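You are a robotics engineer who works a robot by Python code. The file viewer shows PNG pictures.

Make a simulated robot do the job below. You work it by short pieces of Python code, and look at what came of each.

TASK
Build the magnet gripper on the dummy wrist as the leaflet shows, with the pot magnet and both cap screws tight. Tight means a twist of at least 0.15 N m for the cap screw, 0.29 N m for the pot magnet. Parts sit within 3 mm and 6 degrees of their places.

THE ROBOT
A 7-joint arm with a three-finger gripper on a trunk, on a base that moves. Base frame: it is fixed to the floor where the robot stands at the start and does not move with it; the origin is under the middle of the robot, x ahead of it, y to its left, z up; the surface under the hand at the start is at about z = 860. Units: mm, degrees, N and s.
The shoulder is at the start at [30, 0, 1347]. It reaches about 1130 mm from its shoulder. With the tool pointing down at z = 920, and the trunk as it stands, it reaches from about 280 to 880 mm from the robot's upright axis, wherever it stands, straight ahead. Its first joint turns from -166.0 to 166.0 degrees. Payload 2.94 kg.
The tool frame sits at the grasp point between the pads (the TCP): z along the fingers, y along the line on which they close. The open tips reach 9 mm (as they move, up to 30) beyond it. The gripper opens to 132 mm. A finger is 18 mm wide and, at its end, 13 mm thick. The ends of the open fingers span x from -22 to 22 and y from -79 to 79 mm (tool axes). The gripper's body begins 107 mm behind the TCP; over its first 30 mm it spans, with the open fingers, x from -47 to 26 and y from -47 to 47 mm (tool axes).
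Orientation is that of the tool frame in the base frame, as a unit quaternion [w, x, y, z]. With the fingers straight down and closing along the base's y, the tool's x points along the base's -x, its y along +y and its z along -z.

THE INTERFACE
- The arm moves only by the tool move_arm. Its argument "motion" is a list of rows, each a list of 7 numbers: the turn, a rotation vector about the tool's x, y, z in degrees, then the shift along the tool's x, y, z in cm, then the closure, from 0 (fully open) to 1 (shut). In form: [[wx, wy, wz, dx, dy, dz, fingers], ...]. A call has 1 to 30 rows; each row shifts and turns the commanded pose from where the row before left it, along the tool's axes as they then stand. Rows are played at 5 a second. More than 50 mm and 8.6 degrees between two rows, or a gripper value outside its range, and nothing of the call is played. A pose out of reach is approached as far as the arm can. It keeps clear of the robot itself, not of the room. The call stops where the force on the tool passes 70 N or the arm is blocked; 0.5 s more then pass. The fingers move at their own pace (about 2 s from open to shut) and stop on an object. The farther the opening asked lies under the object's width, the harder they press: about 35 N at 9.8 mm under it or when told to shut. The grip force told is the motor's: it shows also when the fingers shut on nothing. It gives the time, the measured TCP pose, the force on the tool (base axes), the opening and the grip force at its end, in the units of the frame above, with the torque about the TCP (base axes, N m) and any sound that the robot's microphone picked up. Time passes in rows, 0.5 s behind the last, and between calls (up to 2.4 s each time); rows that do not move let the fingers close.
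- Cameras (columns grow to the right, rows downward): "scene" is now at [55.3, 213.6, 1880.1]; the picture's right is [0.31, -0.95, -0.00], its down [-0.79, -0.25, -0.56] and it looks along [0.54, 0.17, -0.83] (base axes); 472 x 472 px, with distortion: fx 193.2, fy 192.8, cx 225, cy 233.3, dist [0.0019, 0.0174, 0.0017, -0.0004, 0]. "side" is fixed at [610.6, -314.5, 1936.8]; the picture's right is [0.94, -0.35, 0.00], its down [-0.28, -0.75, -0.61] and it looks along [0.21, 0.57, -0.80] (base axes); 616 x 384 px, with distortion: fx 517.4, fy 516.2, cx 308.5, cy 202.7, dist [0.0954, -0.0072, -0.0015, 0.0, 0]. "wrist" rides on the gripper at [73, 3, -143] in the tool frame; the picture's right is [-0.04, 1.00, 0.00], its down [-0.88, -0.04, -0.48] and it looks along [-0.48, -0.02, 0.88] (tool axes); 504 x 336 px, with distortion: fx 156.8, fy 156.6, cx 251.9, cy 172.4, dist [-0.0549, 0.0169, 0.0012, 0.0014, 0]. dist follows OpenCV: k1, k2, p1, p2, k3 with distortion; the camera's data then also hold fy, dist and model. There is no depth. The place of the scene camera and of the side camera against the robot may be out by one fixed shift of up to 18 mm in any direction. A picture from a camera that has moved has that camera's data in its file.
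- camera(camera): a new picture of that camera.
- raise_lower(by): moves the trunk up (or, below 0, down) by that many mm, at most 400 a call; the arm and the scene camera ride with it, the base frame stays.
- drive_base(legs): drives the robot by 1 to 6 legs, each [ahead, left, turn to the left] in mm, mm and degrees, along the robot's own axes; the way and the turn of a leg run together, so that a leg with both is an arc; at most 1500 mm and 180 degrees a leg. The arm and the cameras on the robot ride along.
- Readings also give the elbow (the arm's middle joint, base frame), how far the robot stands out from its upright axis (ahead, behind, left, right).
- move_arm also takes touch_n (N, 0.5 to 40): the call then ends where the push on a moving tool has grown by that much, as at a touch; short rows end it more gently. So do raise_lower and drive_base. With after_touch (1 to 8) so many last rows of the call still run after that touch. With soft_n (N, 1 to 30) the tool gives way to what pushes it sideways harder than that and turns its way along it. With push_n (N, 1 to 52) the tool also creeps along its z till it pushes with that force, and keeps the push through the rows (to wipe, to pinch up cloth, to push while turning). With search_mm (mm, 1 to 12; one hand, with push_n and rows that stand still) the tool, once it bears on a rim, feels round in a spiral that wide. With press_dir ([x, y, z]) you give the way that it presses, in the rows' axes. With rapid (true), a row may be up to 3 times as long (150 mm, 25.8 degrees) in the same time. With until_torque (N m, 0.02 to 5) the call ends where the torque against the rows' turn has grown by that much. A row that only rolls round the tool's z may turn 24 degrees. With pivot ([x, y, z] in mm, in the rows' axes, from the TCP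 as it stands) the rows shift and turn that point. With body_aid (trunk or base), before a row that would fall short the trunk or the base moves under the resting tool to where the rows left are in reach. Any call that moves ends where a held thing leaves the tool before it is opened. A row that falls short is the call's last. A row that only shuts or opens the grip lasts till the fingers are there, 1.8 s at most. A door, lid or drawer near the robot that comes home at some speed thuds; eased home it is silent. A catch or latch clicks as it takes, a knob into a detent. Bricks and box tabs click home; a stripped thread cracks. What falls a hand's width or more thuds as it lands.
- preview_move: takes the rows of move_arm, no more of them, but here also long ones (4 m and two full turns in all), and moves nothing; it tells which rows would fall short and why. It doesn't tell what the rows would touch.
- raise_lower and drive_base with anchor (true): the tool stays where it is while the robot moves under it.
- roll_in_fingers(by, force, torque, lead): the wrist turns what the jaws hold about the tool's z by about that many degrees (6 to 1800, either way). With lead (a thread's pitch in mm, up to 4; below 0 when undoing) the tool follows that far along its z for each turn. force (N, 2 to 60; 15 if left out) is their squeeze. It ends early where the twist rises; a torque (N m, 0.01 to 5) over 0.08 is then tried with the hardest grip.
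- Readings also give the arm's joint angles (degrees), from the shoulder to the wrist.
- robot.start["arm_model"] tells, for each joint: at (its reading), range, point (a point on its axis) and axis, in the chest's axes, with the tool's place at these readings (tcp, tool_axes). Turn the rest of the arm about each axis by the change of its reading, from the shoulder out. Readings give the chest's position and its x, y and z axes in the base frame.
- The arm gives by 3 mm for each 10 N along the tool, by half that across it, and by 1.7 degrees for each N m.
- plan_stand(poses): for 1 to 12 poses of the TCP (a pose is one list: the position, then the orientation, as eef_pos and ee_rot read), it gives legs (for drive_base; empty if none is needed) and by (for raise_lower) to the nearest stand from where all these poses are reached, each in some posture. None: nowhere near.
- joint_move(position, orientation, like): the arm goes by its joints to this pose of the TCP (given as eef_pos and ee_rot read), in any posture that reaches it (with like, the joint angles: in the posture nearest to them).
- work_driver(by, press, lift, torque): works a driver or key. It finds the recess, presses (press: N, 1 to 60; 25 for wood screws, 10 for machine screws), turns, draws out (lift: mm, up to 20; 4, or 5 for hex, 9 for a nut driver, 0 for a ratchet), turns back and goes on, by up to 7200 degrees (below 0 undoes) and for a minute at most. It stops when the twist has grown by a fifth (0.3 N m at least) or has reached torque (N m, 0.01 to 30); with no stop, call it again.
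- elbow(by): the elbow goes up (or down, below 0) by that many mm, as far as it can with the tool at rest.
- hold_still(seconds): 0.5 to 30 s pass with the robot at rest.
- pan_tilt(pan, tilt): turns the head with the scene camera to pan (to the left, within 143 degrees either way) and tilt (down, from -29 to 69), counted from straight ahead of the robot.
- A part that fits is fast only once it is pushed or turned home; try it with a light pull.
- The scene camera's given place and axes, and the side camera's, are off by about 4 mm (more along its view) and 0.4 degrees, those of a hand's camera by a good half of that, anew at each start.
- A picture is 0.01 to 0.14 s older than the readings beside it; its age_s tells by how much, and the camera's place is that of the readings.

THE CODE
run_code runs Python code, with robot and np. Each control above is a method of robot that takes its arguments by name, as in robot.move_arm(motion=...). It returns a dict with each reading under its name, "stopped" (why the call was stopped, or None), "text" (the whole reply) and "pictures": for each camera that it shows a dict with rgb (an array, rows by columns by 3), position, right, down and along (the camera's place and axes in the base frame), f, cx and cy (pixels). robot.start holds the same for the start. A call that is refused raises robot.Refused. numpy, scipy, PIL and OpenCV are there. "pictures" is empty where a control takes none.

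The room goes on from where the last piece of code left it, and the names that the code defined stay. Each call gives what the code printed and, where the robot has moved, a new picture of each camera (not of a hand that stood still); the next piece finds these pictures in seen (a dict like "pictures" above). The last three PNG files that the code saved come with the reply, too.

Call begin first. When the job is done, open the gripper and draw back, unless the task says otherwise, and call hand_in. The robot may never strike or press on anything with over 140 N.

Request:
begin()

```text
The code runs in /workdir/runs/start0.
time_s: 0.0
eef_pos: [469.2, -258.7, 1182.6]
ee_rot: [-0.001, 0.0, 1.0, 0.001]
force: [0.4, 0.2, 0.6]
torque: [0.01, -0.03, 0.0]
grip_width: 132.0
finger_force: 0.0
joint angles: [30.7, 5.1, 32.3, 98.6, 0.1, 43.9, -30.8]
elbow: [193.9, -97.8, 1719.0]
trunk travel left (down, up): [-411.0, 129.0]
robot x, y, heading: [2.9, -2.1, -0.0]
stands out: [535.0, 270.0, 295.0, 347.0]
chest position: [4.2, -0.9, 1346.6]
chest axes: [[1.0, 0.0, -0.0036], [0.0, 1.0, 0.0009], [0.0036, -0.0009, 1.0]]
head pan, tilt: [17.8, 55.5]
at 0 s; pictures: scene, wrist, side
```

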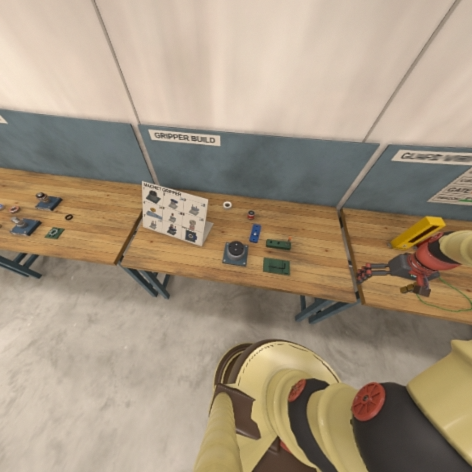

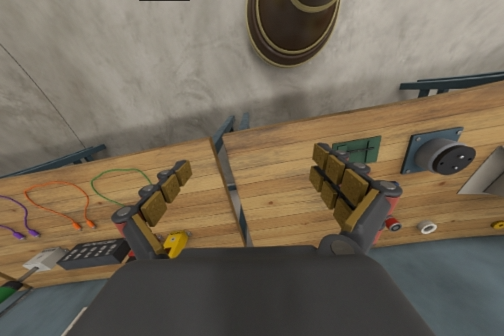

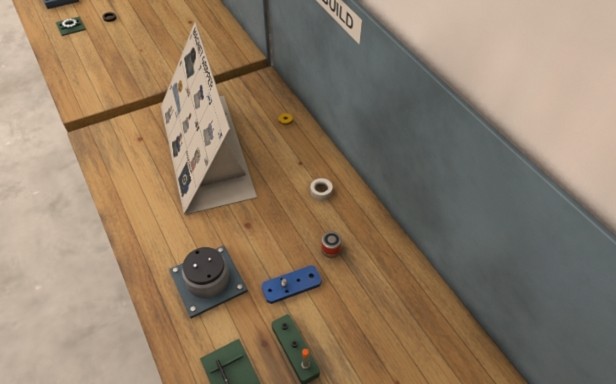

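```python
import numpy as np, cv2
from PIL import Image
print(robot.start.keys())
for k,v in robot.start.items():
    if k!='pictures': print(k,v)
for c,p in robot.start['pictures'].items():
    print(c,{k:v for k,v in p.items() if k!='rgb'})
def up(p,name,box=None,s=3):
    im=Image.fromarray(p['rgb'] if isinstance(p,dict) else p)
    if box: im=im.crop(box)
    im=im.resize((int(im.width*s),int(im.height*s)),Image.BICUBIC)
    im.save(name)
P=robot.start['pictures']
up(P['scene'],'a.png',(120,160,320,300),6)
up(P['side'],'b.png',(140,0,400,384),3)
```

```text
dict_keys(['stopped', 'text', 'time_s', 'eef_pos', 'ee_rot', 'force', 'torque', 'grip_width', 'finger_force', 'joint angles', 'elbow', 'trunk travel left (down, up)', 'robot x, y, heading', 'stands out', 'chest position', 'chest axes', 'head pan, tilt', 'pictures', 'arm_model'])
stopped None
text time_s: 0.0
eef_pos: [469.2, -258.7, 1182.6]
ee_rot: [-0.001, 0.0, 1.0, 0.001]
force: [0.4, 0.2, 0.6]
torque: [0.01, -0.03, 0.0]
grip_width: 132.0
finger_force: 0.0
joint angles: [30.7, 5.1, 32.3, 98.6, 0.1, 43.9, -30.8]
elbow: [193.9, -97.8, 1719.0]
trunk travel left (down, up): [-411.0, 129.0]
robot x, y, heading: [2.9, -2.1, -0.0]
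stands out: [535.0, 270.0, 295.0, 347.0]
chest position: [4.2, -0.9, 1346.6]
chest axes: [[1.0, 0.0, -0.0036], [0.0, 1.0, 0.0009], [0.0036, -0.0009, 1.0]]
head pan, tilt: [17.8, 55.5]
time_s 0.0
eef_pos [469.2, -258.7, 1182.6]
ee_rot [-0.001, 0.0, 1.0, 0.001]
force [0.4, 0.2, 0.6]
torque [0.01, -0.03, 0.0]
grip_width 132.0
finger_force 0.0
joint angles [30.7, 5.1, 32.3, 98.6, 0.1, 43.9, -30.8]
elbow [193.9, -97.8, 1719.0]
trunk travel left (down, up) [-411.0, 129.0]
robot x, y, heading [2.9, -2.1, -0.0]
stands out [535.0, 270.0, 295.0, 347.0]
chest position [4.2, -0.9, 1346.6]
chest axes [[1.0, 0.0, -0.0036], [0.0, 1.0, 0.0009], [0.0036, -0.0009, 1.0]]
head pan, tilt [17.8, 55.5]
arm_model {'at': [30.71, 5.07, 32.33, 98.61, 0.11, 43.86, -30.8], 'range': [[-164.0, 164.0], [-84.0, 118.0], [-26.0, 95.0], [2.0, 147.0], [-164.0, 164.0], [-115.0, 115.0], [-172.0, 172.0]], 'point': [[25.8, 1.0, -176.8], [25.1, 1.2, 1.2], [41.3, -8.7, 224.0], [185.9, -94.8, 376.9], [290.7, -157.0, 311.2], [459.1, -256.7, 109.9], [459.5, -256.8, 39.9]], 'axis': [[0.0036, -0.0009, -1.0], [0.5107, 0.8598, 0.0011], [0.5107, 0.8598, 0.0011], [0.5107, 0.8598, 0.0011], [0.5997, -0.3552, -0.7171], [0.5119, 0.8591, 0.0025], [0.0062, -0.0008, -1.0]], 'slides': [False, False, False, False, False, False, False], 'tcp': [460.7, -257.0, -158.1], 'tool_axes': [[-1.0, -0.0002, -0.0062], [-0.0002, 1.0, -0.0008], [0.0062, -0.0008, -1.0]]}
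scene {'position': array([  55.3,  213.6, 1880.1]), 'right': array([ 0.3063, -0.9519, -0.0019]), 'down': array([-0.7867, -0.252 , -0.5635]), 'along': array([ 0.536 ,  0.1741, -0.8261]), 'f': 193.2, 'cx': 225.0, 'cy': 233.3, 'fy': 192.8, 'dist': array([ 0.0019,  0.0174,  0.0017, -0.0004,  0.    ]), 'model': 'radial', 'age_s': 0.018}
wrist {'position': array([ 397. , -256. , 1325.9]), 'right': array([0.043 , 0.9991, 0.001 ]), 'down': array([ 0.8791, -0.0382,  0.475 ]), 'along': array([ 0.4746, -0.0196, -0.8799]), 'f': 156.8, 'cx': 251.9, 'cy': 172.4, 'fy': 156.6, 'dist': array([-0.0549,  0.0169,  0.0012,  0.0014,  0.    ]), 'model': 'radial', 'age_s': 0.034}
side {'position': array([ 610.6, -314.5, 1936.8]), 'right': array([ 0.9379, -0.347 ,  0.    ]), 'down': array([-0.2759, -0.7456, -0.6066]), 'along': array([ 0.2105,  0.5689, -0.795 ]), 'f': 517.4, 'cx': 308.5, 'cy': 202.7, 'fy': 516.2, 'dist': array([ 0.0954, -0.0072, -0.0015,  0.    ,  0.    ]), 'model': 'radial', 'age_s': 0.032}
at 0 s; pictures: a.png, b.png
```

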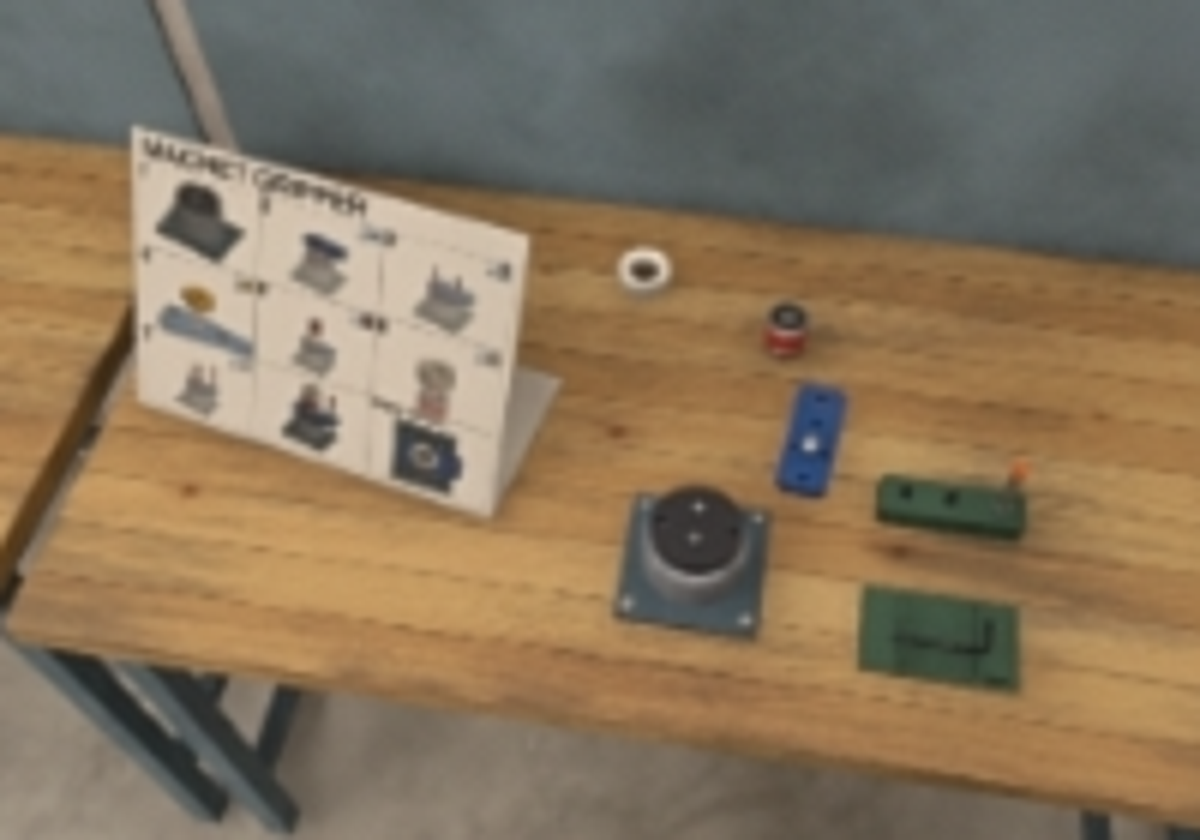

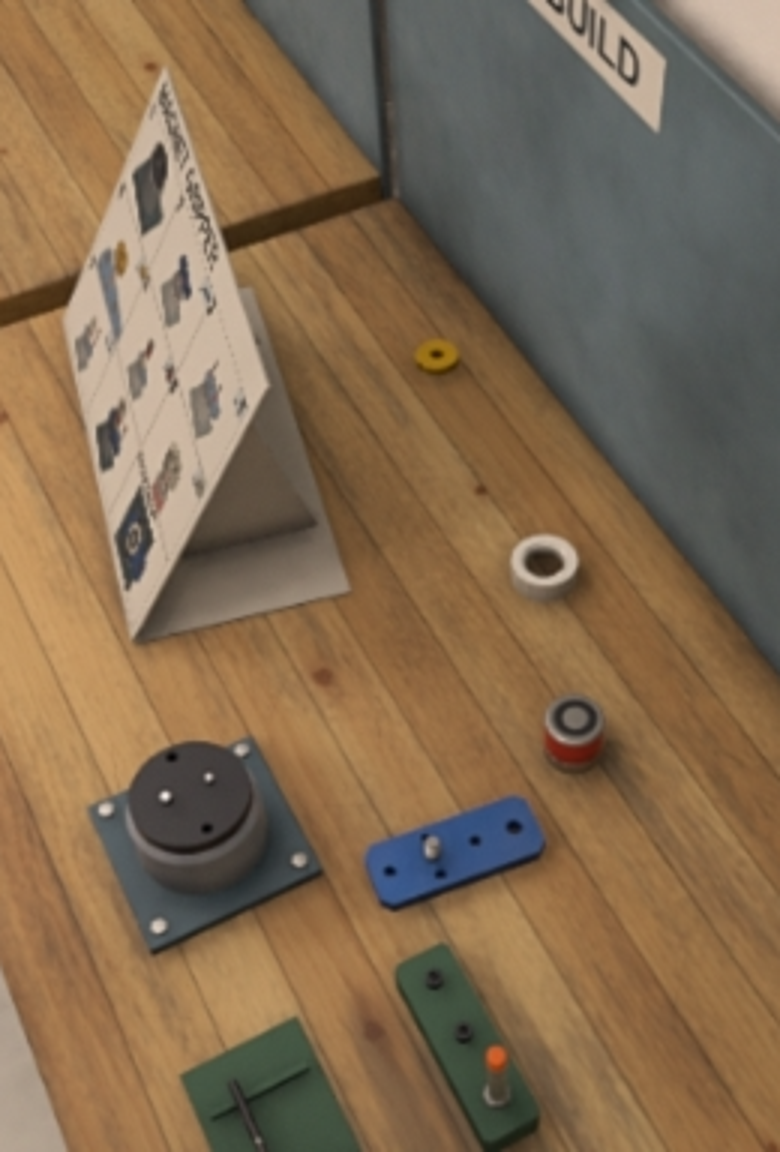

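```python
from scipy.spatial.transform import Rotation as Rot
np.set_printoptions(precision=1,suppress=True,linewidth=160)
def KD(p): return np.array([[p['f'],0,p['cx']],[0,p.get('fy',p['f']),p['cy']],[0,0,1.]]), np.array(p['dist'],float)
def CR(p):
    R=np.array([p['right'],p['down'],p['along']],float).T
    U,_,Vt=np.linalg.svd(R); return U@Vt
def ray(p,u,v):
    K,D=KD(p)
    x=cv2.undistortPointsIter(np.array([[[u,v]]],float),K,D,None,None,(3,50,1e-9))[0,0]
    d=CR(p)@np.array([x[0],x[1],1]); return np.array(p['position'],float),d/np.linalg.norm(d)
def onz(p,u,v,z):
    o,d=ray(p,u,v); return o+d*(z-o[2])/d[2]
def proj(p,X):
    K,D=KD(p); X=np.atleast_2d(np.array(X,float))
    Xc=(X-np.array(p['position']))@CR(p)
    return cv2.projectPoints(Xc,np.zeros(3),np.zeros(3),K,D)[0][:,0]
def tri(obs):
    A=np.zeros((3,3));b=np.zeros(3);rs=[]
    for p,u,v in obs:
        o,d=ray(p,u,v);M=np.eye(3)-np.outer(d,d);A+=M;b+=M@o;rs.append((o,M))
    X=np.linalg.solve(A,b)
    return X,[round(float(np.linalg.norm(M@(X-o))),2) for o,M in rs]
S=P['scene'];D=P['side']
sc=lambda u,v:(S,120+(u+.5)/6-.5,160+(v+.5)/6-.5)
sd=lambda u,v:(D,140+(u+.5)/3-.5,(v+.5)/3-.5)
for n,a,b in [('leaf TL',(133,126),(165,68)),('leaf TR',(528,236),(268,385)),('leaf BR',(492,518),(135,640)),('leaf BL',(138,402),(65,318)),('white',(644,268),(545,560)),('mag',(788,315),(575,716)),('stud',(810,440),(432,845)),('pin1',(699,506),(209,777)),('pin2',(695,538),(166,796)),('orange',(1020,467),(497,1055)),('s1',(907,490),(435,978)),('s2',(952,497),(463,1031)),('bolt',(626,603),(106,808)),('bolt',(746,620),(159,926)),('bolt',(758,518),(299,860))]:
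    print(n,*tri([sc(*a),sd(*b)]))
print('yellow',onz(*sd(437,354),865))
print('key',onz(*sc(895,637),870),onz(*sc(988,648),870),onz(*sc(988,620),870))
print('edge',onz(*sc(10,635),860),onz(*sc(1190,810),860),onz(*sc(600,203),860),onz(*sc(1190,265),860))
```

```text
leaf TL [ 755.7  951.2 1116.4] [4.08, 4.08]
leaf TR [ 735.4  532.5 1117.4] [1.99, 1.99]
leaf BR [586.1 537.4 856.7] [0.06, 0.06]
leaf BL [607.4 963.7 853.3] [0.03, 0.03]
white [943.7 486.3 876.1] [2.3, 2.3]
mag [899.1 306.4 905.7] [2.35, 2.35]
stud [758.4 247.  884.9] [1.93, 1.93]
pin1 [613.3 328.4 940.9] [1.2, 1.2]
pin2 [579.6 323.  940.7] [0.44, 0.44]
orange [738.7  48.4 956.8] [1.15, 1.15]
s1 [725.1 141.  890.8] [1.15, 1.15]
s2 [730.8  96.9 890.9] [0.94, 0.94]
bolt [531.1 375.2 867.5] [0.15, 0.15]
bolt [548.1 260.3 869.6] [0.1, 0.1]
bolt [660.1 276.9 870.6] [0.77, 0.77]
yellow [940.3 774.8 865. ]
key [574.  121.8 870. ] [589.7  36.6 870. ] [618.7  40.7 870. ]
edge [324.  926.5 860. ] [ 495.7 -153.8  860. ] [1048.   577.4  860. ] [1163.  -123.6  860. ]
at 0 s; pictures: none, as the robot has not moved
```

```python
ST={'r':robot.start,'g':0.0}
def keep(r):
    if 'eef_pos' in r: ST['r']=r
    return r
def q2R(q): return Rot.from_quat([q[1],q[2],q[3],q[0]]).as_matrix()
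def R2q(R):
    x,y,z,w=Rot.from_matrix(R).as_quat(); return [float(w),float(x),float(y),float(z)]
def pose(r=None):
    r=r or ST['r']; return np.array(r['eef_pos'],float),q2R(r['ee_rot'])
R0=np.diag([-1.,1,-1])
def Rz(a): return Rot.from_euler('z',a,degrees=True).as_matrix()
def Ry(a): return Rot.from_euler('y',a,degrees=True).as_matrix()
def Rx(a): return Rot.from_euler('x',a,degrees=True).as_matrix()
def down(yaw=0,tilt=0): return Rz(yaw)@Ry(-tilt)@R0   # tilt>0: fingers lean forward
def brief(r=None):
    r=r or ST['r']; p,R=pose(r)
    yaw=np.degrees(np.arctan2(-R[0,1],R[1,1]))
    print('t',r['time_s'],'p',p,'yaw %.1f'%yaw,'z',np.round(R[:,2],3).tolist(),'F',r['force'],'T',r['torque'],'w',r['grip_width'],'ff',r['finger_force'],'stop',r['stopped'])
def rows_to(p0,Ra,p1,Rb,g,step=40,astep=7.5,nmin=1):
    rv=Rot.from_matrix(Ra.T@Rb).as_rotvec(degrees=True)
    n=int(max(nmin,np.ceil(np.linalg.norm(p1-p0)/step),np.ceil(np.linalg.norm(rv)/astep)))
    rows=[];R=Ra.copy();dR=Rot.from_rotvec(rv/n,degrees=True).as_matrix()
    for i in range(n):
        d=R.T@((p1-p0)/n)/10
        rows.append([*map(float,rv/n),*map(float,d),float(g)]);R=R@dR
    return rows
def goto(p,R=None,g=None,step=40,astep=7.5,quiet=False,**kw):
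    p0,Ra=pose(); R=Ra if R is None else R
    if g is not None: ST['g']=g
    rows=rows_to(p0,Ra,np.array(p,float),R,ST['g'],step,astep)
    for i in range(0,len(rows),30):
        r=keep(robot.move_arm(motion=rows[i:i+30],**kw))
        if r['stopped']: break
    if not quiet: brief()
    return r
r=keep(robot.drive_base(legs=[[30,480,0]]))
print(r['text'])
```

```text
time_s: 3.5
eef_pos: [499.0, 222.4, 1183.4]
ee_rot: [0.0, 0.012, 1.0, 0.001]
force: [0.0, 1.0, -0.5]
torque: [0.02, 0.0, 0.0]
grip_width: 132.0
finger_force: 0.1
joint angles: [30.7, 5.1, 32.3, 98.6, 0.1, 43.9, -30.8]
elbow: [227.1, 390.4, 1722.9]
trunk travel left (down, up): [-411.0, 129.0]
robot x, y, heading: [34.4, 488.5, -1.2]
stands out: [536.0, 273.0, 295.0, 347.0]
chest position: [42.1, 490.1, 1345.4]
chest axes: [[0.9997, -0.024, -0.0036], [0.024, 0.9997, 0.0004], [0.0036, -0.0005, 1.0]]
head pan, tilt: [17.8, 55.5]
at 3 s; pictures: scene, wrist, side
```

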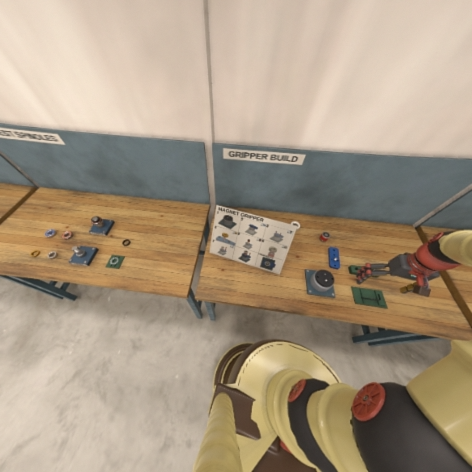

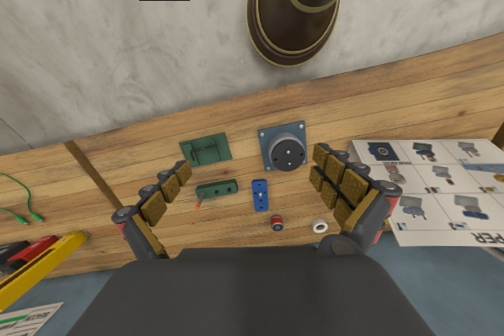

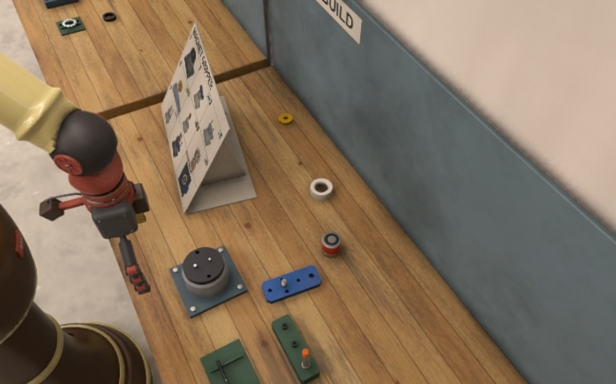

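```python
CAM=np.array([73,3,-143.])
LTL=np.array([755.7,951.2,1116.4]);LTR=np.array([735.4,532.5,1117.4]);LBR=np.array([586.1,537.4,856.7]);LBL=np.array([607.4,963.7,855])
Lc=(LTL+LTR+LBR+LBL)/4; Lu=(LTR-LTL+LBR-LBL);Lu/=np.linalg.norm(Lu);Lv=(LBL-LTL+LBR-LTR);Lv/=np.linalg.norm(Lv);Ln=np.cross(Lv,Lu);print(Lc,np.round(Ln,3).tolist())
R=down(-2.8,31.5)
cam=Lc+270*Ln+np.array([0,0,40]); p=cam-R@CAM; print(p)
p0,Ra=pose()
mid=np.array([500,p[1],1183.])
rows=rows_to(p0,Ra,mid,R,0)
print(robot.preview_move(motion=rows+rows_to(mid,R,p,R,0))['text'])
```

```text
[671.1 746.2 986.4] [-0.867, 0.044, 0.496]
[ 573.6  748.5 1076.5]
every row is in reach
at 3 s; pictures: scene, wrist, side
```

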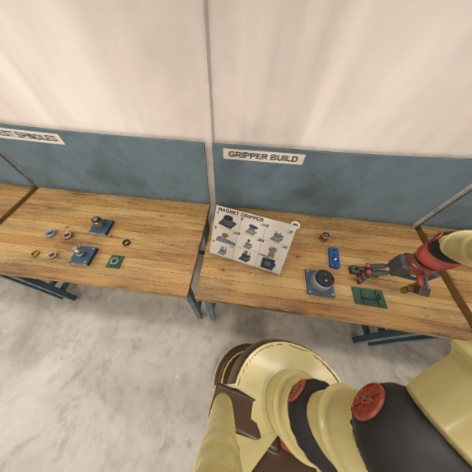

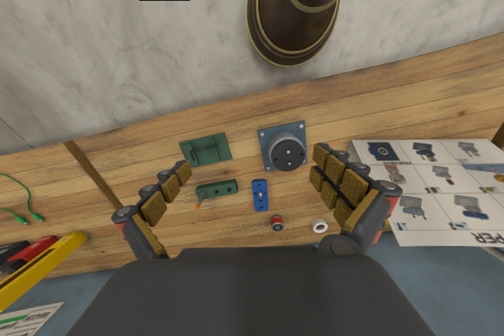

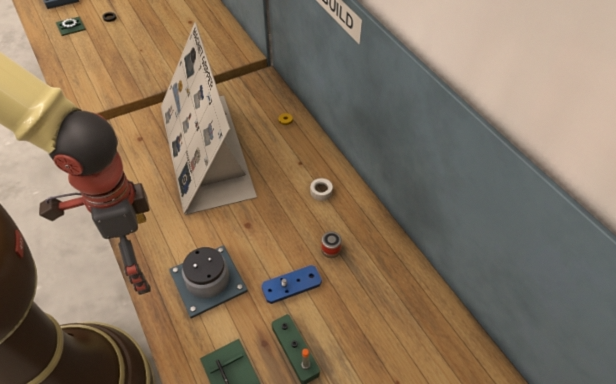

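```python
goto(mid,R); r=goto(p,R)
print(r['text'])
def rect(pic,O,U,V,w,h,s):
    uu,vv=np.meshgrid(np.arange(int(w*s))/s,np.arange(int(h*s))/s)
    X=O+uu[...,None]*U+vv[...,None]*V
    K,Dd=KD(pic);Xc=(X-np.array(pic['position']))@CR(pic)
    x=Xc[...,0]/Xc[...,2];y=Xc[...,1]/Xc[...,2];r2=x*x+y*y
    k=1+Dd[0]*r2+Dd[1]*r2**2+Dd[4]*r2**3
    xd=x*k+2*Dd[2]*x*y+Dd[3]*(r2+2*x*x);yd=y*k+Dd[2]*(r2+2*y*y)+2*Dd[3]*x*y
    return cv2.remap(pic['rgb'],(xd*K[0,0]+K[0,2]).astype(np.float32),(yd*K[1,1]+K[1,2]).astype(np.float32),cv2.INTER_CUBIC)
def wpic():
    r=robot.camera(camera='wrist'); return r['pictures']['wrist']
w=wpic()
Image.fromarray(rect(w,LTL-10*Lu-10*Lv,Lu,Lv,445,320,3)).save('a.png')
```

```text
t 7.4 p [ 498.9  751.9 1179.2] yaw -2.8 z [0.521, -0.028, -0.853] F [0.2, -0.1, -0.4] T [-0.03, -0.01, -0.02] w 132.0 ff 0.0 stop None
t 8.9 p [ 571.6  746.4 1080.5] yaw -2.8 z [0.519, -0.03, -0.854] F [-0.3, 0.1, 0.5] T [0.01, -0.06, 0.01] w 132.0 ff 0.1 stop None
time_s: 8.9
eef_pos: [571.6, 746.4, 1080.5]
ee_rot: [0.27, 0.023, 0.963, -0.009]
force: [-0.3, 0.1, 0.5]
torque: [0.01, -0.06, 0.01]
grip_width: 132.0
finger_force: 0.1
joint angles: [-37.1, -13.7, 79.0, 78.3, -61.7, 21.7, 94.1]
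elbow: [199.2, 588.0, 1619.8]
joints allow a turn about the tool's z of: [90.0, -320.0]
trunk travel left (down, up): [-411.0, 129.0]
robot x, y, heading: [34.4, 488.4, -1.2]
stands out: [554.0, 273.0, 358.0, 270.0]
chest position: [40.5, 495.3, 1346.3]
chest axes: [[0.9997, -0.0241, -0.003], [0.0241, 0.9997, -0.0027], [0.003, 0.0026, 1.0]]
head pan, tilt: [17.8, 55.5]
at 9 s; pictures: scene, wrist, side, a.png
```

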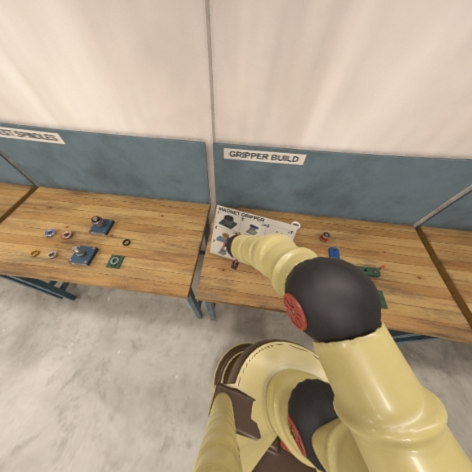

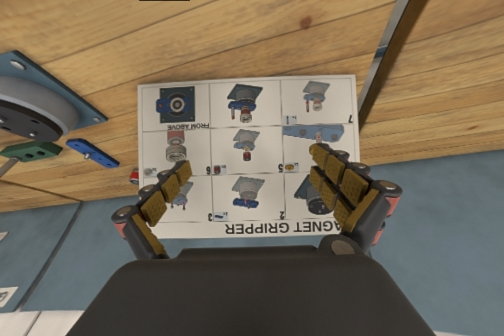

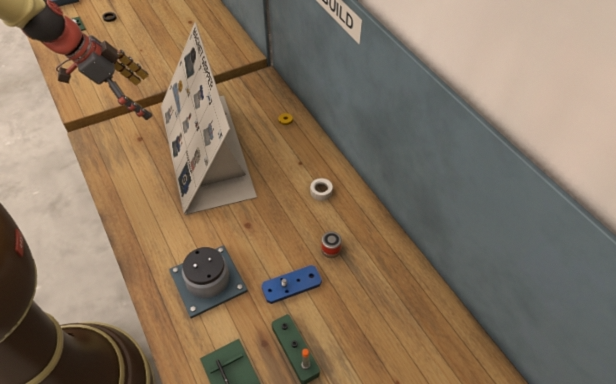

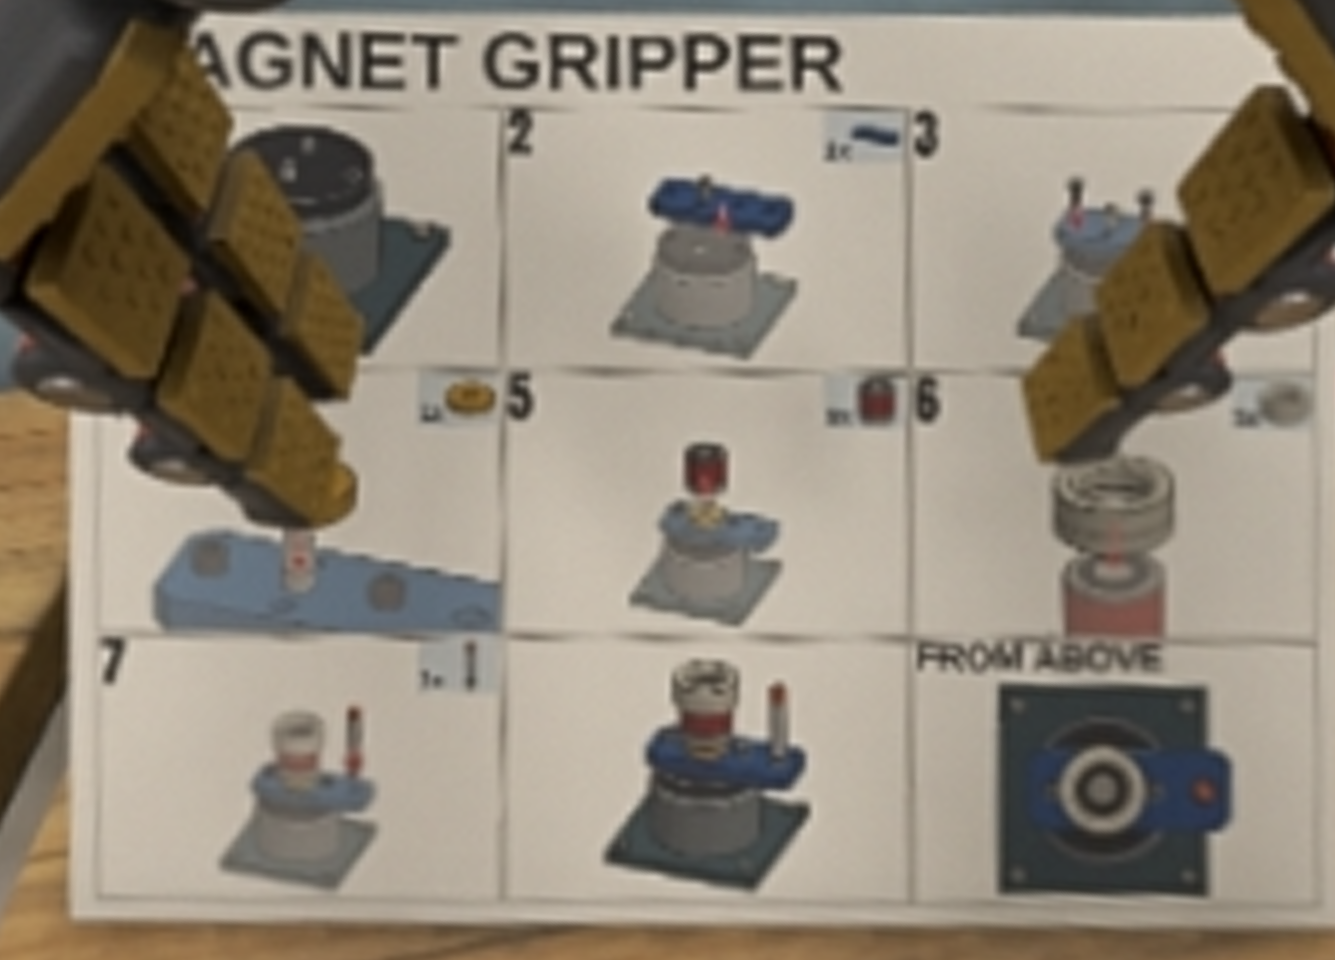

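```python
r=keep(robot.hold_still(seconds=0.5));brief()
w0=wpic()
R=down(-2.8,55)
def leafcam(u,v,d): return LTL+u*Lu+v*Lv+d*Ln
cam=leafcam(215,90,195); p=cam-R@CAM; print(p,(p-Lc)@Ln)
p0,Ra=pose()
print(robot.preview_move(motion=rows_to(p0,Ra,p,R,0))['text'])
goto(p+30*Ln,R)
w1=wpic()
up(w0,'a.png',(120,60,380,250),4);up(w1,'b.png',(60,0,460,260),3)
```

```text
t 9.4 p [ 573.6  747.3 1080. ] yaw -2.8 z [0.519, -0.03, -0.854] F [0.0, -0.3, 0.1] T [-0.01, -0.02, -0.01] w 132.0 ff 0.1 stop None
[ 690.1  736.9 1113.4] 46.1017664324157
every row is in reach
t 10.7 p [ 665.6  734.2 1129.6] yaw -2.9 z [0.819, -0.038, -0.573] F [-0.2, -0.3, -0.5] T [0.01, -0.02, 0.0] w 132.0 ff 0.0 stop None
at 11 s; pictures: scene, wrist, side, a.png, b.png
```

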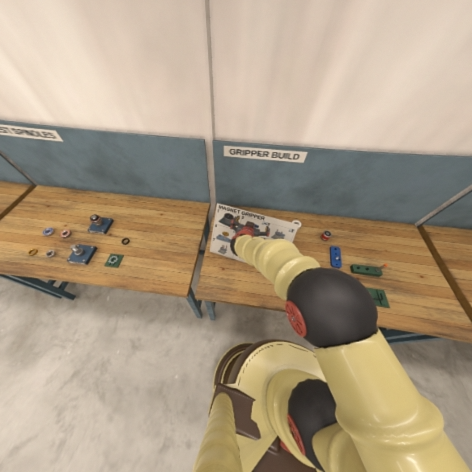

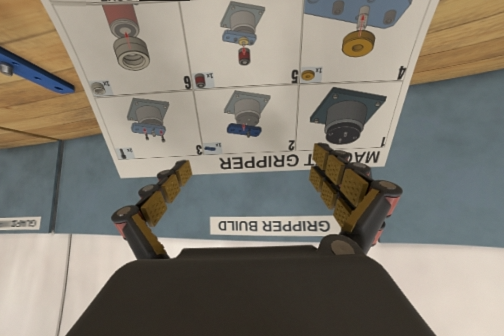

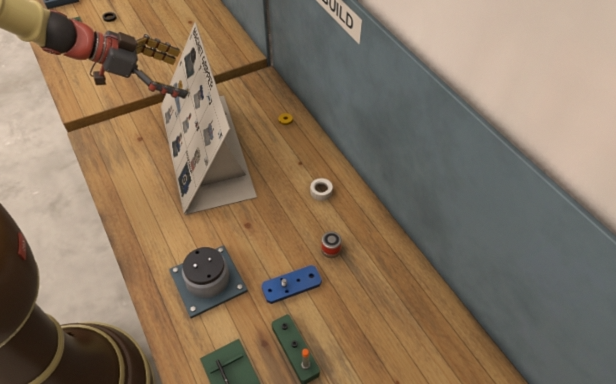

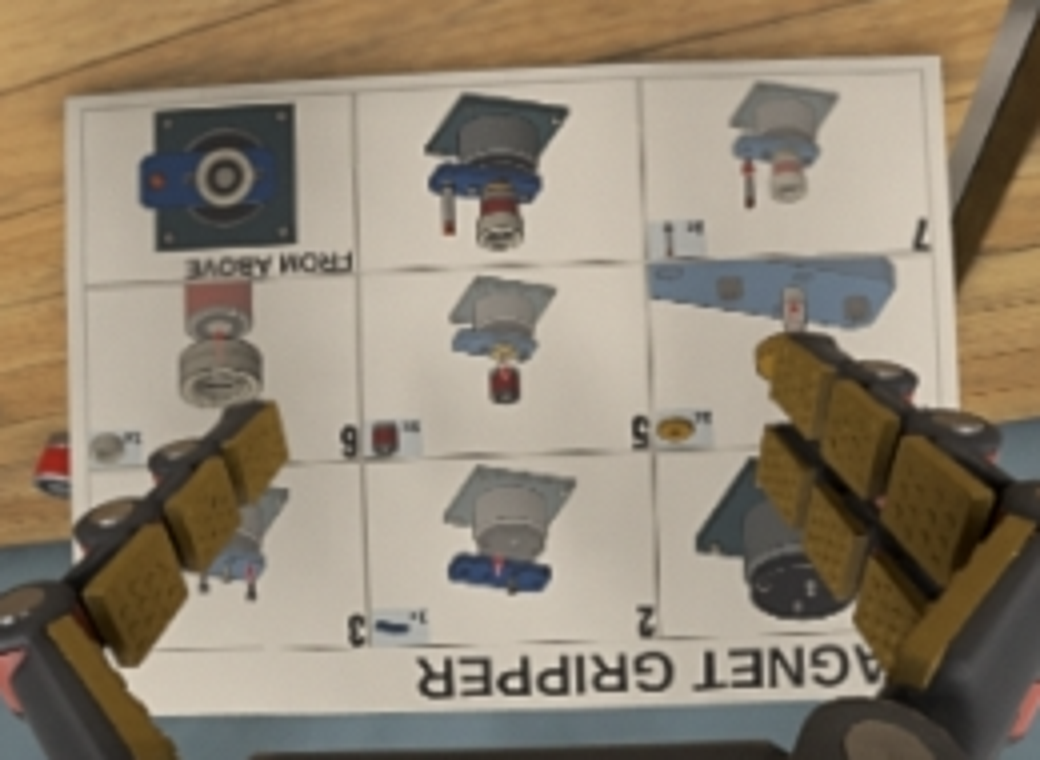

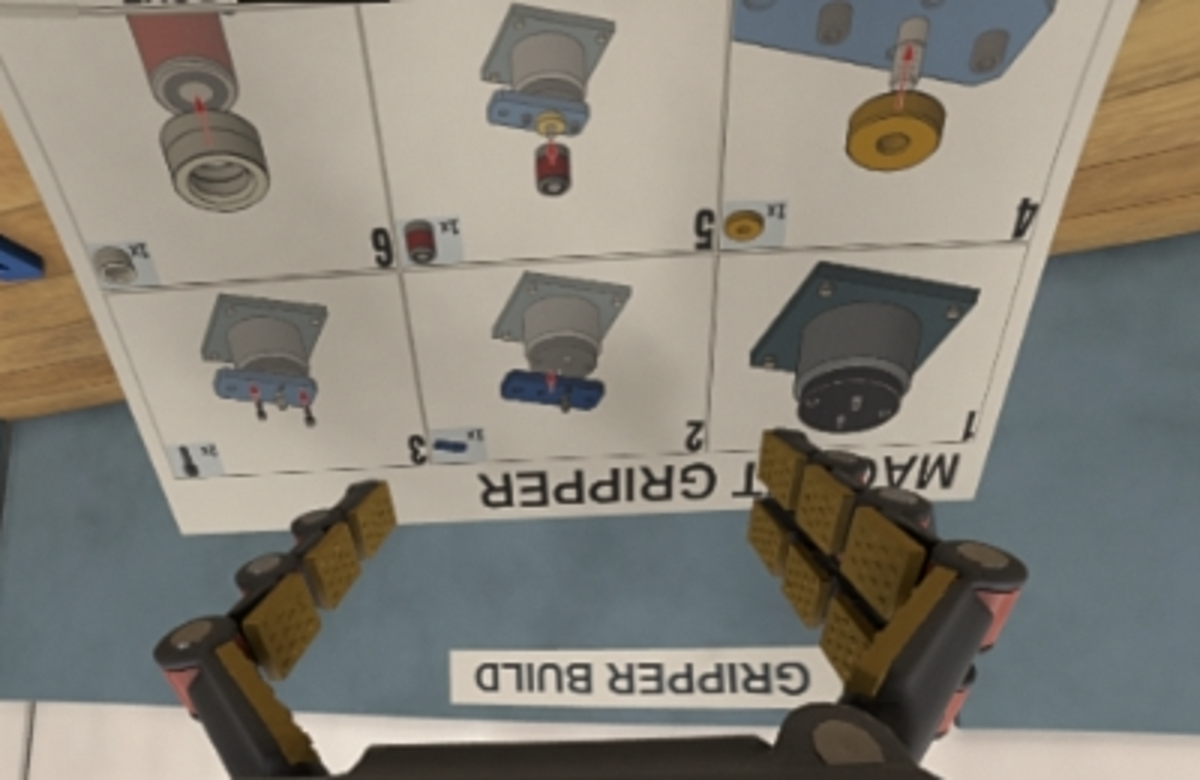

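```python
def cp(p,box,s): return lambda u,v:(p,box[0]+(u+.5)/s-.5,box[1]+(v+.5)/s-.5)
A=cp(w0,(120,60),4);B=cp(w1,(60,0),3)
pts=[]
for a,b in [((655,450),(716,251)),((363,460),(400,268)),((660,638),(706,452)),((367,645),(428,464)),((80,465),(106,293))]:
    X,e=tri([A(*a),B(*b)]);print(X,e,(X-Lc)@Ln,(X-LTL)@Lu,(X-LTL)@Lv)
```

```text
[ 703.4  799.9 1011.8] [0.22, 0.22] -12.962452298337324 153.380678280995 112.30723545450103
[ 688.2  660.3 1016.7] [0.17, 0.17] -3.5548688544321894 293.5747010989174 111.62903706555824
[ 747.9  797.  1092.5] [0.81, 0.81] -11.740984443797936 154.31825250535806 20.168760356718234
[ 717.9  661.5 1097.4] [0.75, 0.75] 10.784272941713171 291.10870898271304 26.812482227898627
[ 703.   495.4 1000.2] [0.21, 0.21] -31.908577340926346 457.47383595886026 113.81963407083795
at 11 s; pictures: none, as the robot has not moved
```

```python
R=down(-2.8,55)
ims=[]
for u,v in [(85,85),(220,85),(355,85)]:
    p=leafcam(u,v,192)-R@CAM
    goto(p,R,step=25); keep(robot.hold_still(seconds=0.5)); w=wpic()
    ims.append(rect(w,LTL+(u-80)*Lu+10*Lv-8*Ln,Lu,Lv,160,200,4))
Image.fromarray(np.hstack(ims)).save('a.png')
```

```text
t 13.1 p [ 700.3  867.3 1112.6] yaw -2.6 z [0.819, -0.041, -0.572] F [-0.3, -0.5, -0.1] T [-0.01, -0.01, 0.05] w 132.0 ff 0.1 stop None
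t 15.2 p [ 695.   731.6 1118.1] yaw -2.8 z [0.816, -0.037, -0.576] F [-0.8, -0.8, -0.6] T [0.0, -0.02, 0.01] w 132.0 ff 0.1 stop None
t 17.3 p [ 689.4  597.3 1115.9] yaw -2.7 z [0.816, -0.036, -0.577] F [-0.1, -0.2, -0.1] T [-0.01, -0.04, -0.01] w 132.0 ff 0.1 stop None
at 18 s; pictures: scene, wrist, side, a.png
```

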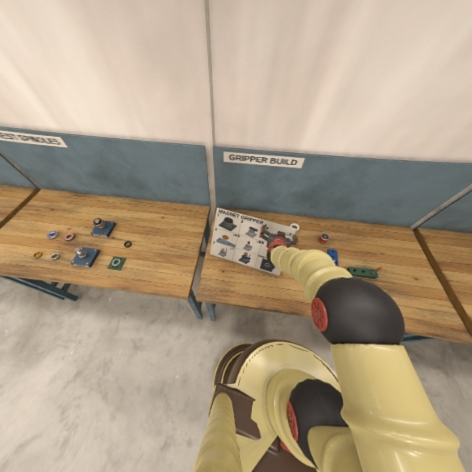

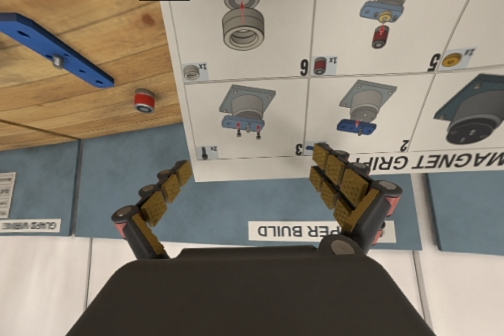

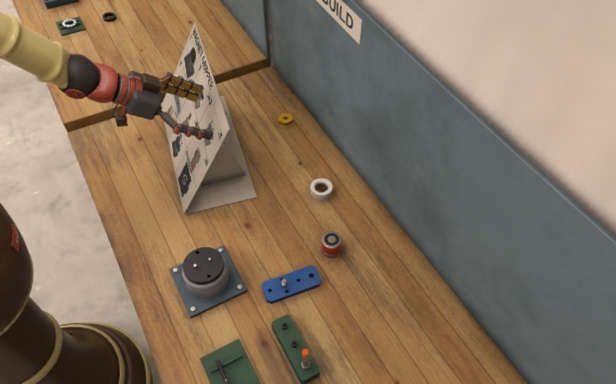

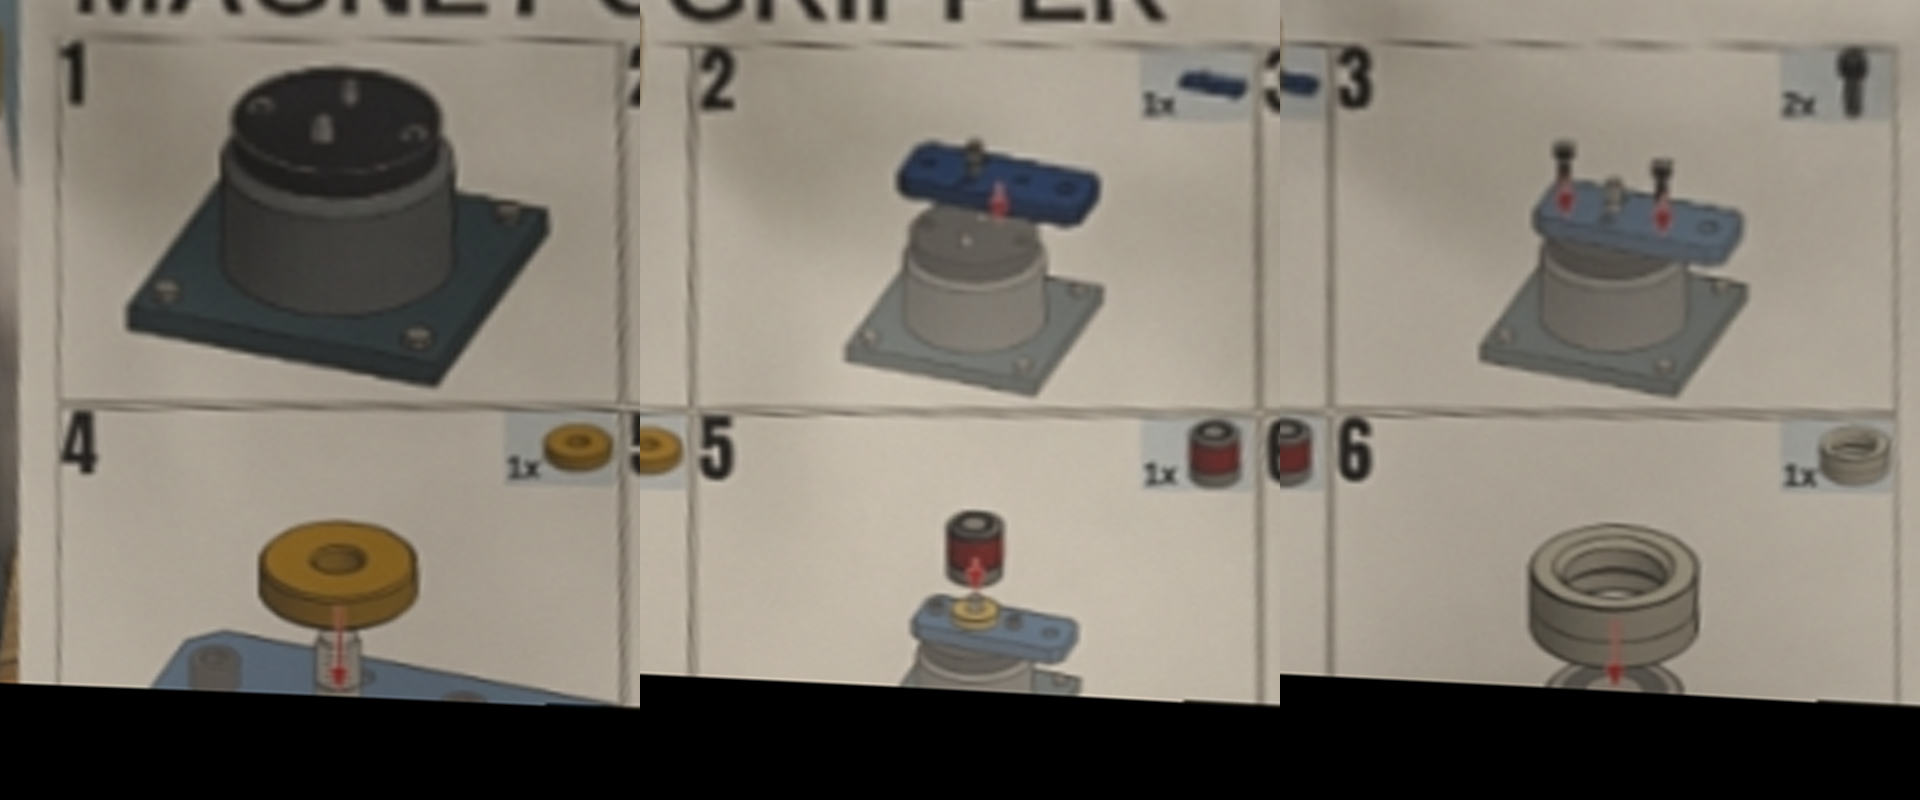

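```python
R=down(-2.8,50)
ims=[]
for u,v in [(355,205),(220,205),(85,205)]:
    p=leafcam(u,v,198)-R@CAM
    print((p-Lc)@Ln, leafcam(u,v,198))
    goto(p,R,step=25); keep(robot.hold_still(seconds=0.5)); w=wpic()
    ims.append(rect(w,LTL+(u-80)*Lu+105*Lv-8*Ln,Lu,Lv,160,200,4))
Image.fromarray(np.hstack(ims[::-1])).save('a.png')
```

```text
44.4795646622518 [ 465.1  611.3 1037.7]
t 19.4 p [ 621.9  599.8 1003.2] yaw -2.8 z [0.772, -0.042, -0.634] F [-0.5, 0.1, 0.4] T [-0.01, -0.02, 0.0] w 132.0 ff 0.1 stop None
44.47956466225177 [ 471.7  746.2 1037.3]
t 21.6 p [625.5 737.4 999.6] yaw -2.7 z [0.763, -0.033, -0.646] F [-0.2, 0.0, -0.1] T [0.0, 0.02, -0.04] w 132.0 ff 0.0 stop None
44.47956466225184 [ 478.3  881.  1036.8]
t 23.8 p [ 636.4  872.2 1003.5] yaw -3.0 z [0.768, -0.041, -0.639] F [0.4, -0.5, 0.2] T [0.02, -0.02, -0.01] w 132.0 ff 0.1 stop None
at 24 s; pictures: scene, wrist, side, a.png
```

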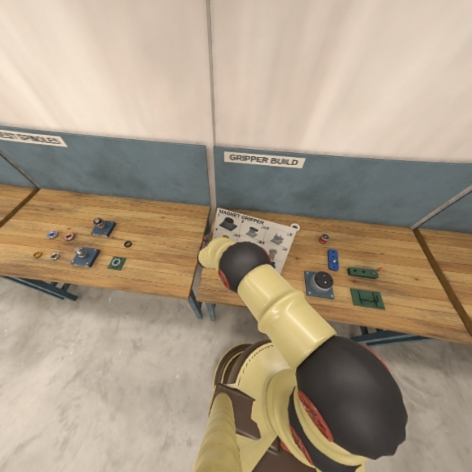

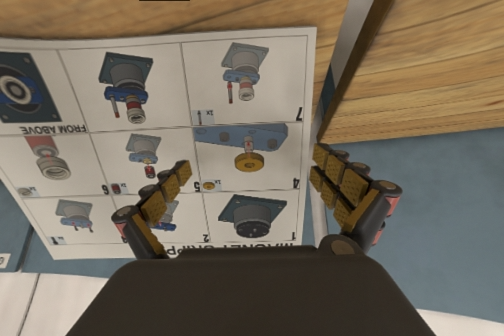

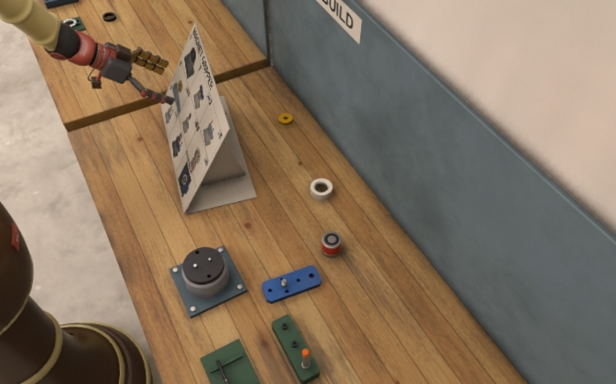

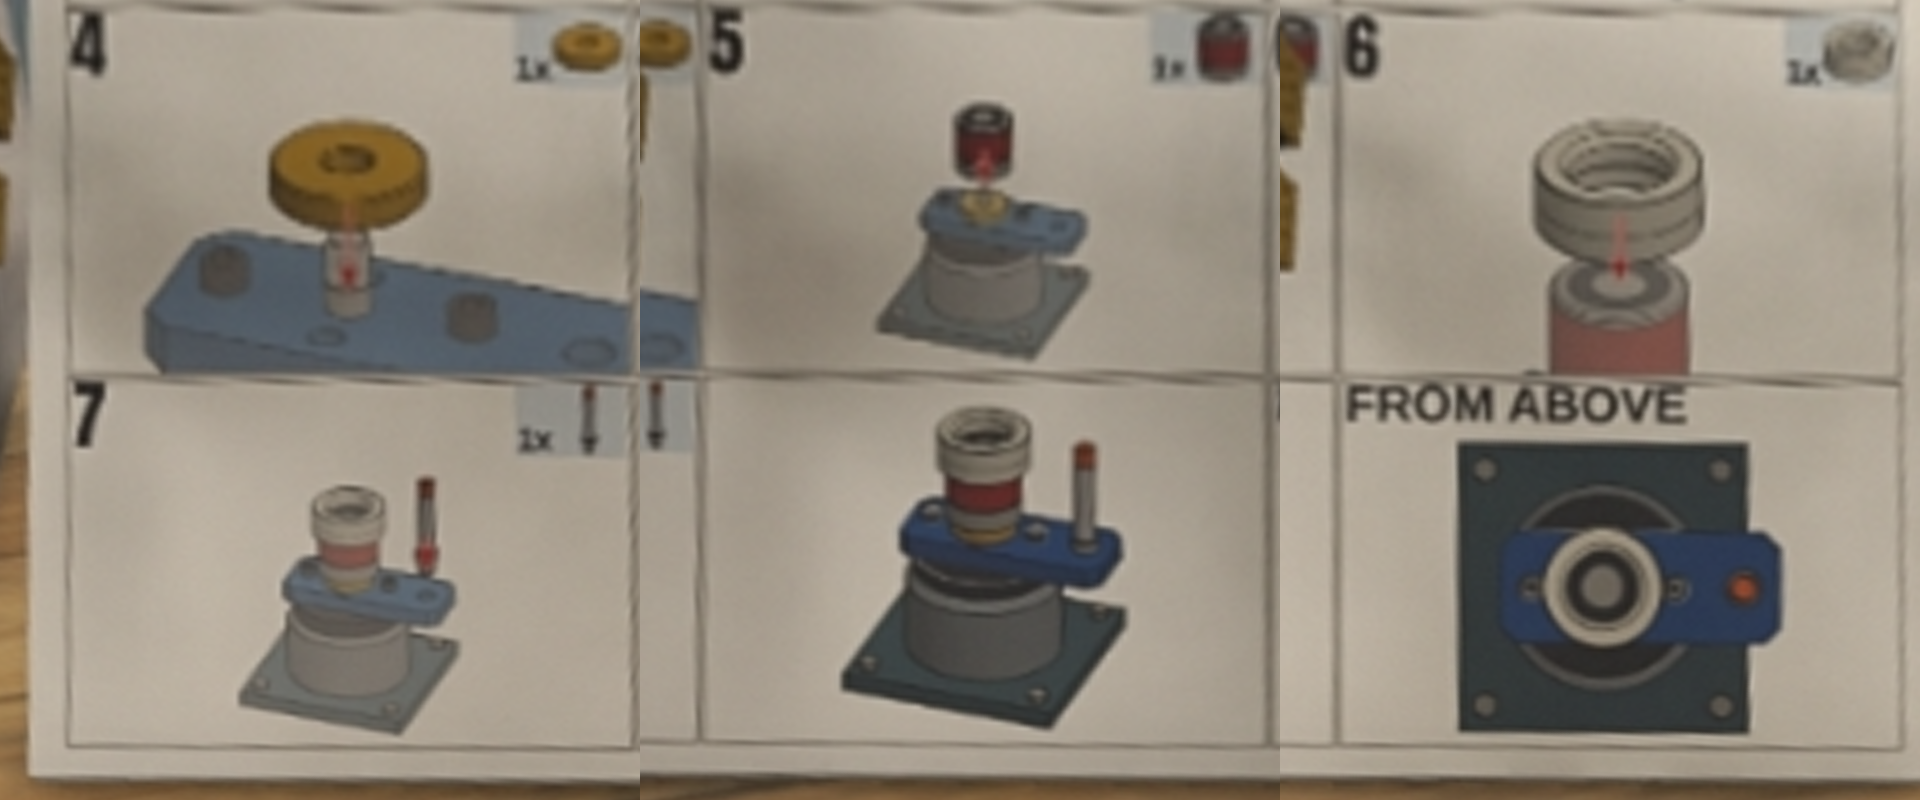

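```python
p0,Ra=pose()
goto(p0+80*Ln+np.array([0,0,40]),down(-2.8,40))
goto([540,700,1170],down(0,0))
goto([540,480,1150],down(0,0))
r=keep(robot.drive_base(legs=[[70,-230,10]]))
print(r['text'])
```

```text
t 25.3 p [ 565.6  874.2 1081.7] yaw -2.9 z [0.642, -0.028, -0.766] F [0.1, -0.1, 0.1] T [0.03, -0.02, 0.0] w 132.0 ff 0.0 stop None
t 27.6 p [ 541.5  693.5 1170.4] yaw -0.3 z [-0.004, -0.004, -1.0] F [0.1, -0.3, 0.1] T [0.0, -0.03, 0.0] w 132.0 ff 0.1 stop None
t 29.8 p [ 541.8  482.7 1152.6] yaw 0.5 z [0.004, 0.004, -1.0] F [0.4, 0.4, 0.7] T [0.0, -0.02, -0.02] w 132.0 ff 0.2 stop None
time_s: 32.2
eef_pos: [618.1, 348.4, 1151.7]
ee_rot: [0.001, -0.092, 0.996, 0.002]
force: [0.9, 0.3, -0.1]
torque: [-0.02, 0.03, -0.01]
grip_width: 132.0
finger_force: 0.0
joint angles: [-0.3, 9.6, 25.2, 110.4, 0.5, 34.4, -1.8]
elbow: [345.0, 304.2, 1738.7]
trunk travel left (down, up): [-422.0, 118.0]
robot x, y, heading: [119.1, 265.5, 8.9]
stands out: [557.0, 280.0, 298.0, 270.0]
chest position: [124.3, 269.1, 1356.1]
chest axes: [[0.9884, 0.1521, -0.0042], [-0.1521, 0.9884, -0.0007], [0.004, 0.0014, 1.0]]
head pan, tilt: [17.8, 55.5]
at 32 s; pictures: scene, wrist, side
```

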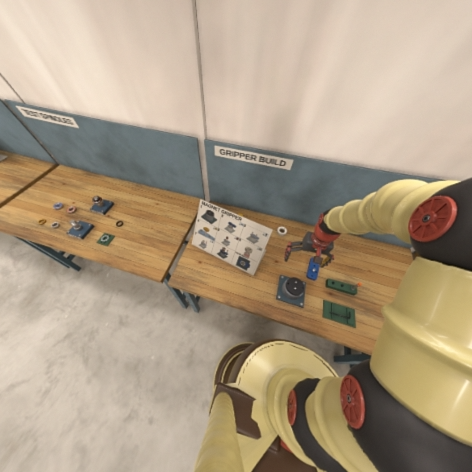

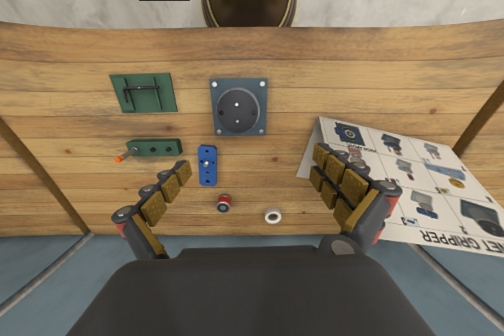

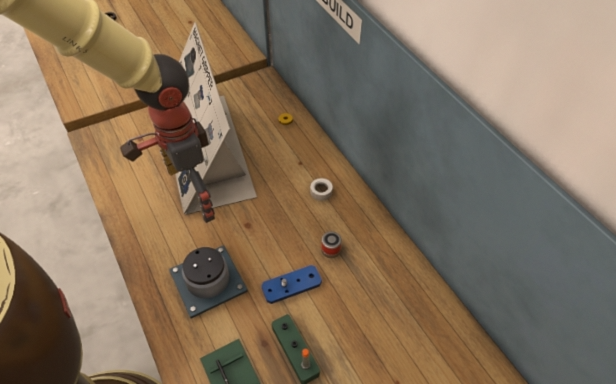

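```python
def grip(g,n=1):
    ST['g']=g
    return keep(robot.move_arm(motion=[[0,0,0,0,0,0,float(g)]]*n))
keep(robot.hold_still(seconds=0.5));brief()
G={}
for g in [0.3,0.5,0.6,0.7,0.8,0.9,1.0]:
    r=grip(g,2);brief();G[g]=(r['grip_width'],r['pictures']['wrist'],r['pictures']['side'])
ims=[np.array(Image.fromarray(G[g][1]['rgb']).crop((170,110,340,260)).resize((595,525),Image.BICUBIC)) for g in [0.5,0.6,0.7,0.8,0.9,1.0]]
Image.fromarray(np.vstack([np.hstack(ims[:3]),np.hstack(ims[3:])])).save('a.png')
up(G[1.0][2],'b.png',(110,90,250,240),6)
```

```text
t 32.7 p [ 618.2  348.7 1151.6] yaw 10.6 z [0.002, 0.004, -1.0] F [-0.6, 0.3, 0.9] T [-0.01, -0.01, -0.04] w 132.0 ff 0.1 stop None
t 34.7 p [ 618.   348.5 1151.7] yaw 10.6 z [0.002, 0.002, -1.0] F [-0.1, -0.1, 0.4] T [-0.03, 0.0, 0.02] w 92.0 ff 0.2 stop None
Traceback (most recent call last):
  File "code11", line 8, in <module>
    r=grip(g,2);brief();G[g]=(r['grip_width'],r['pictures']['wrist'],r['pictures']['side'])
                                              ~~~~~~~~~~~~~^^^^^^^^^
KeyError: 'wrist'
at 35 s; pictures: scene, wrist, side
```

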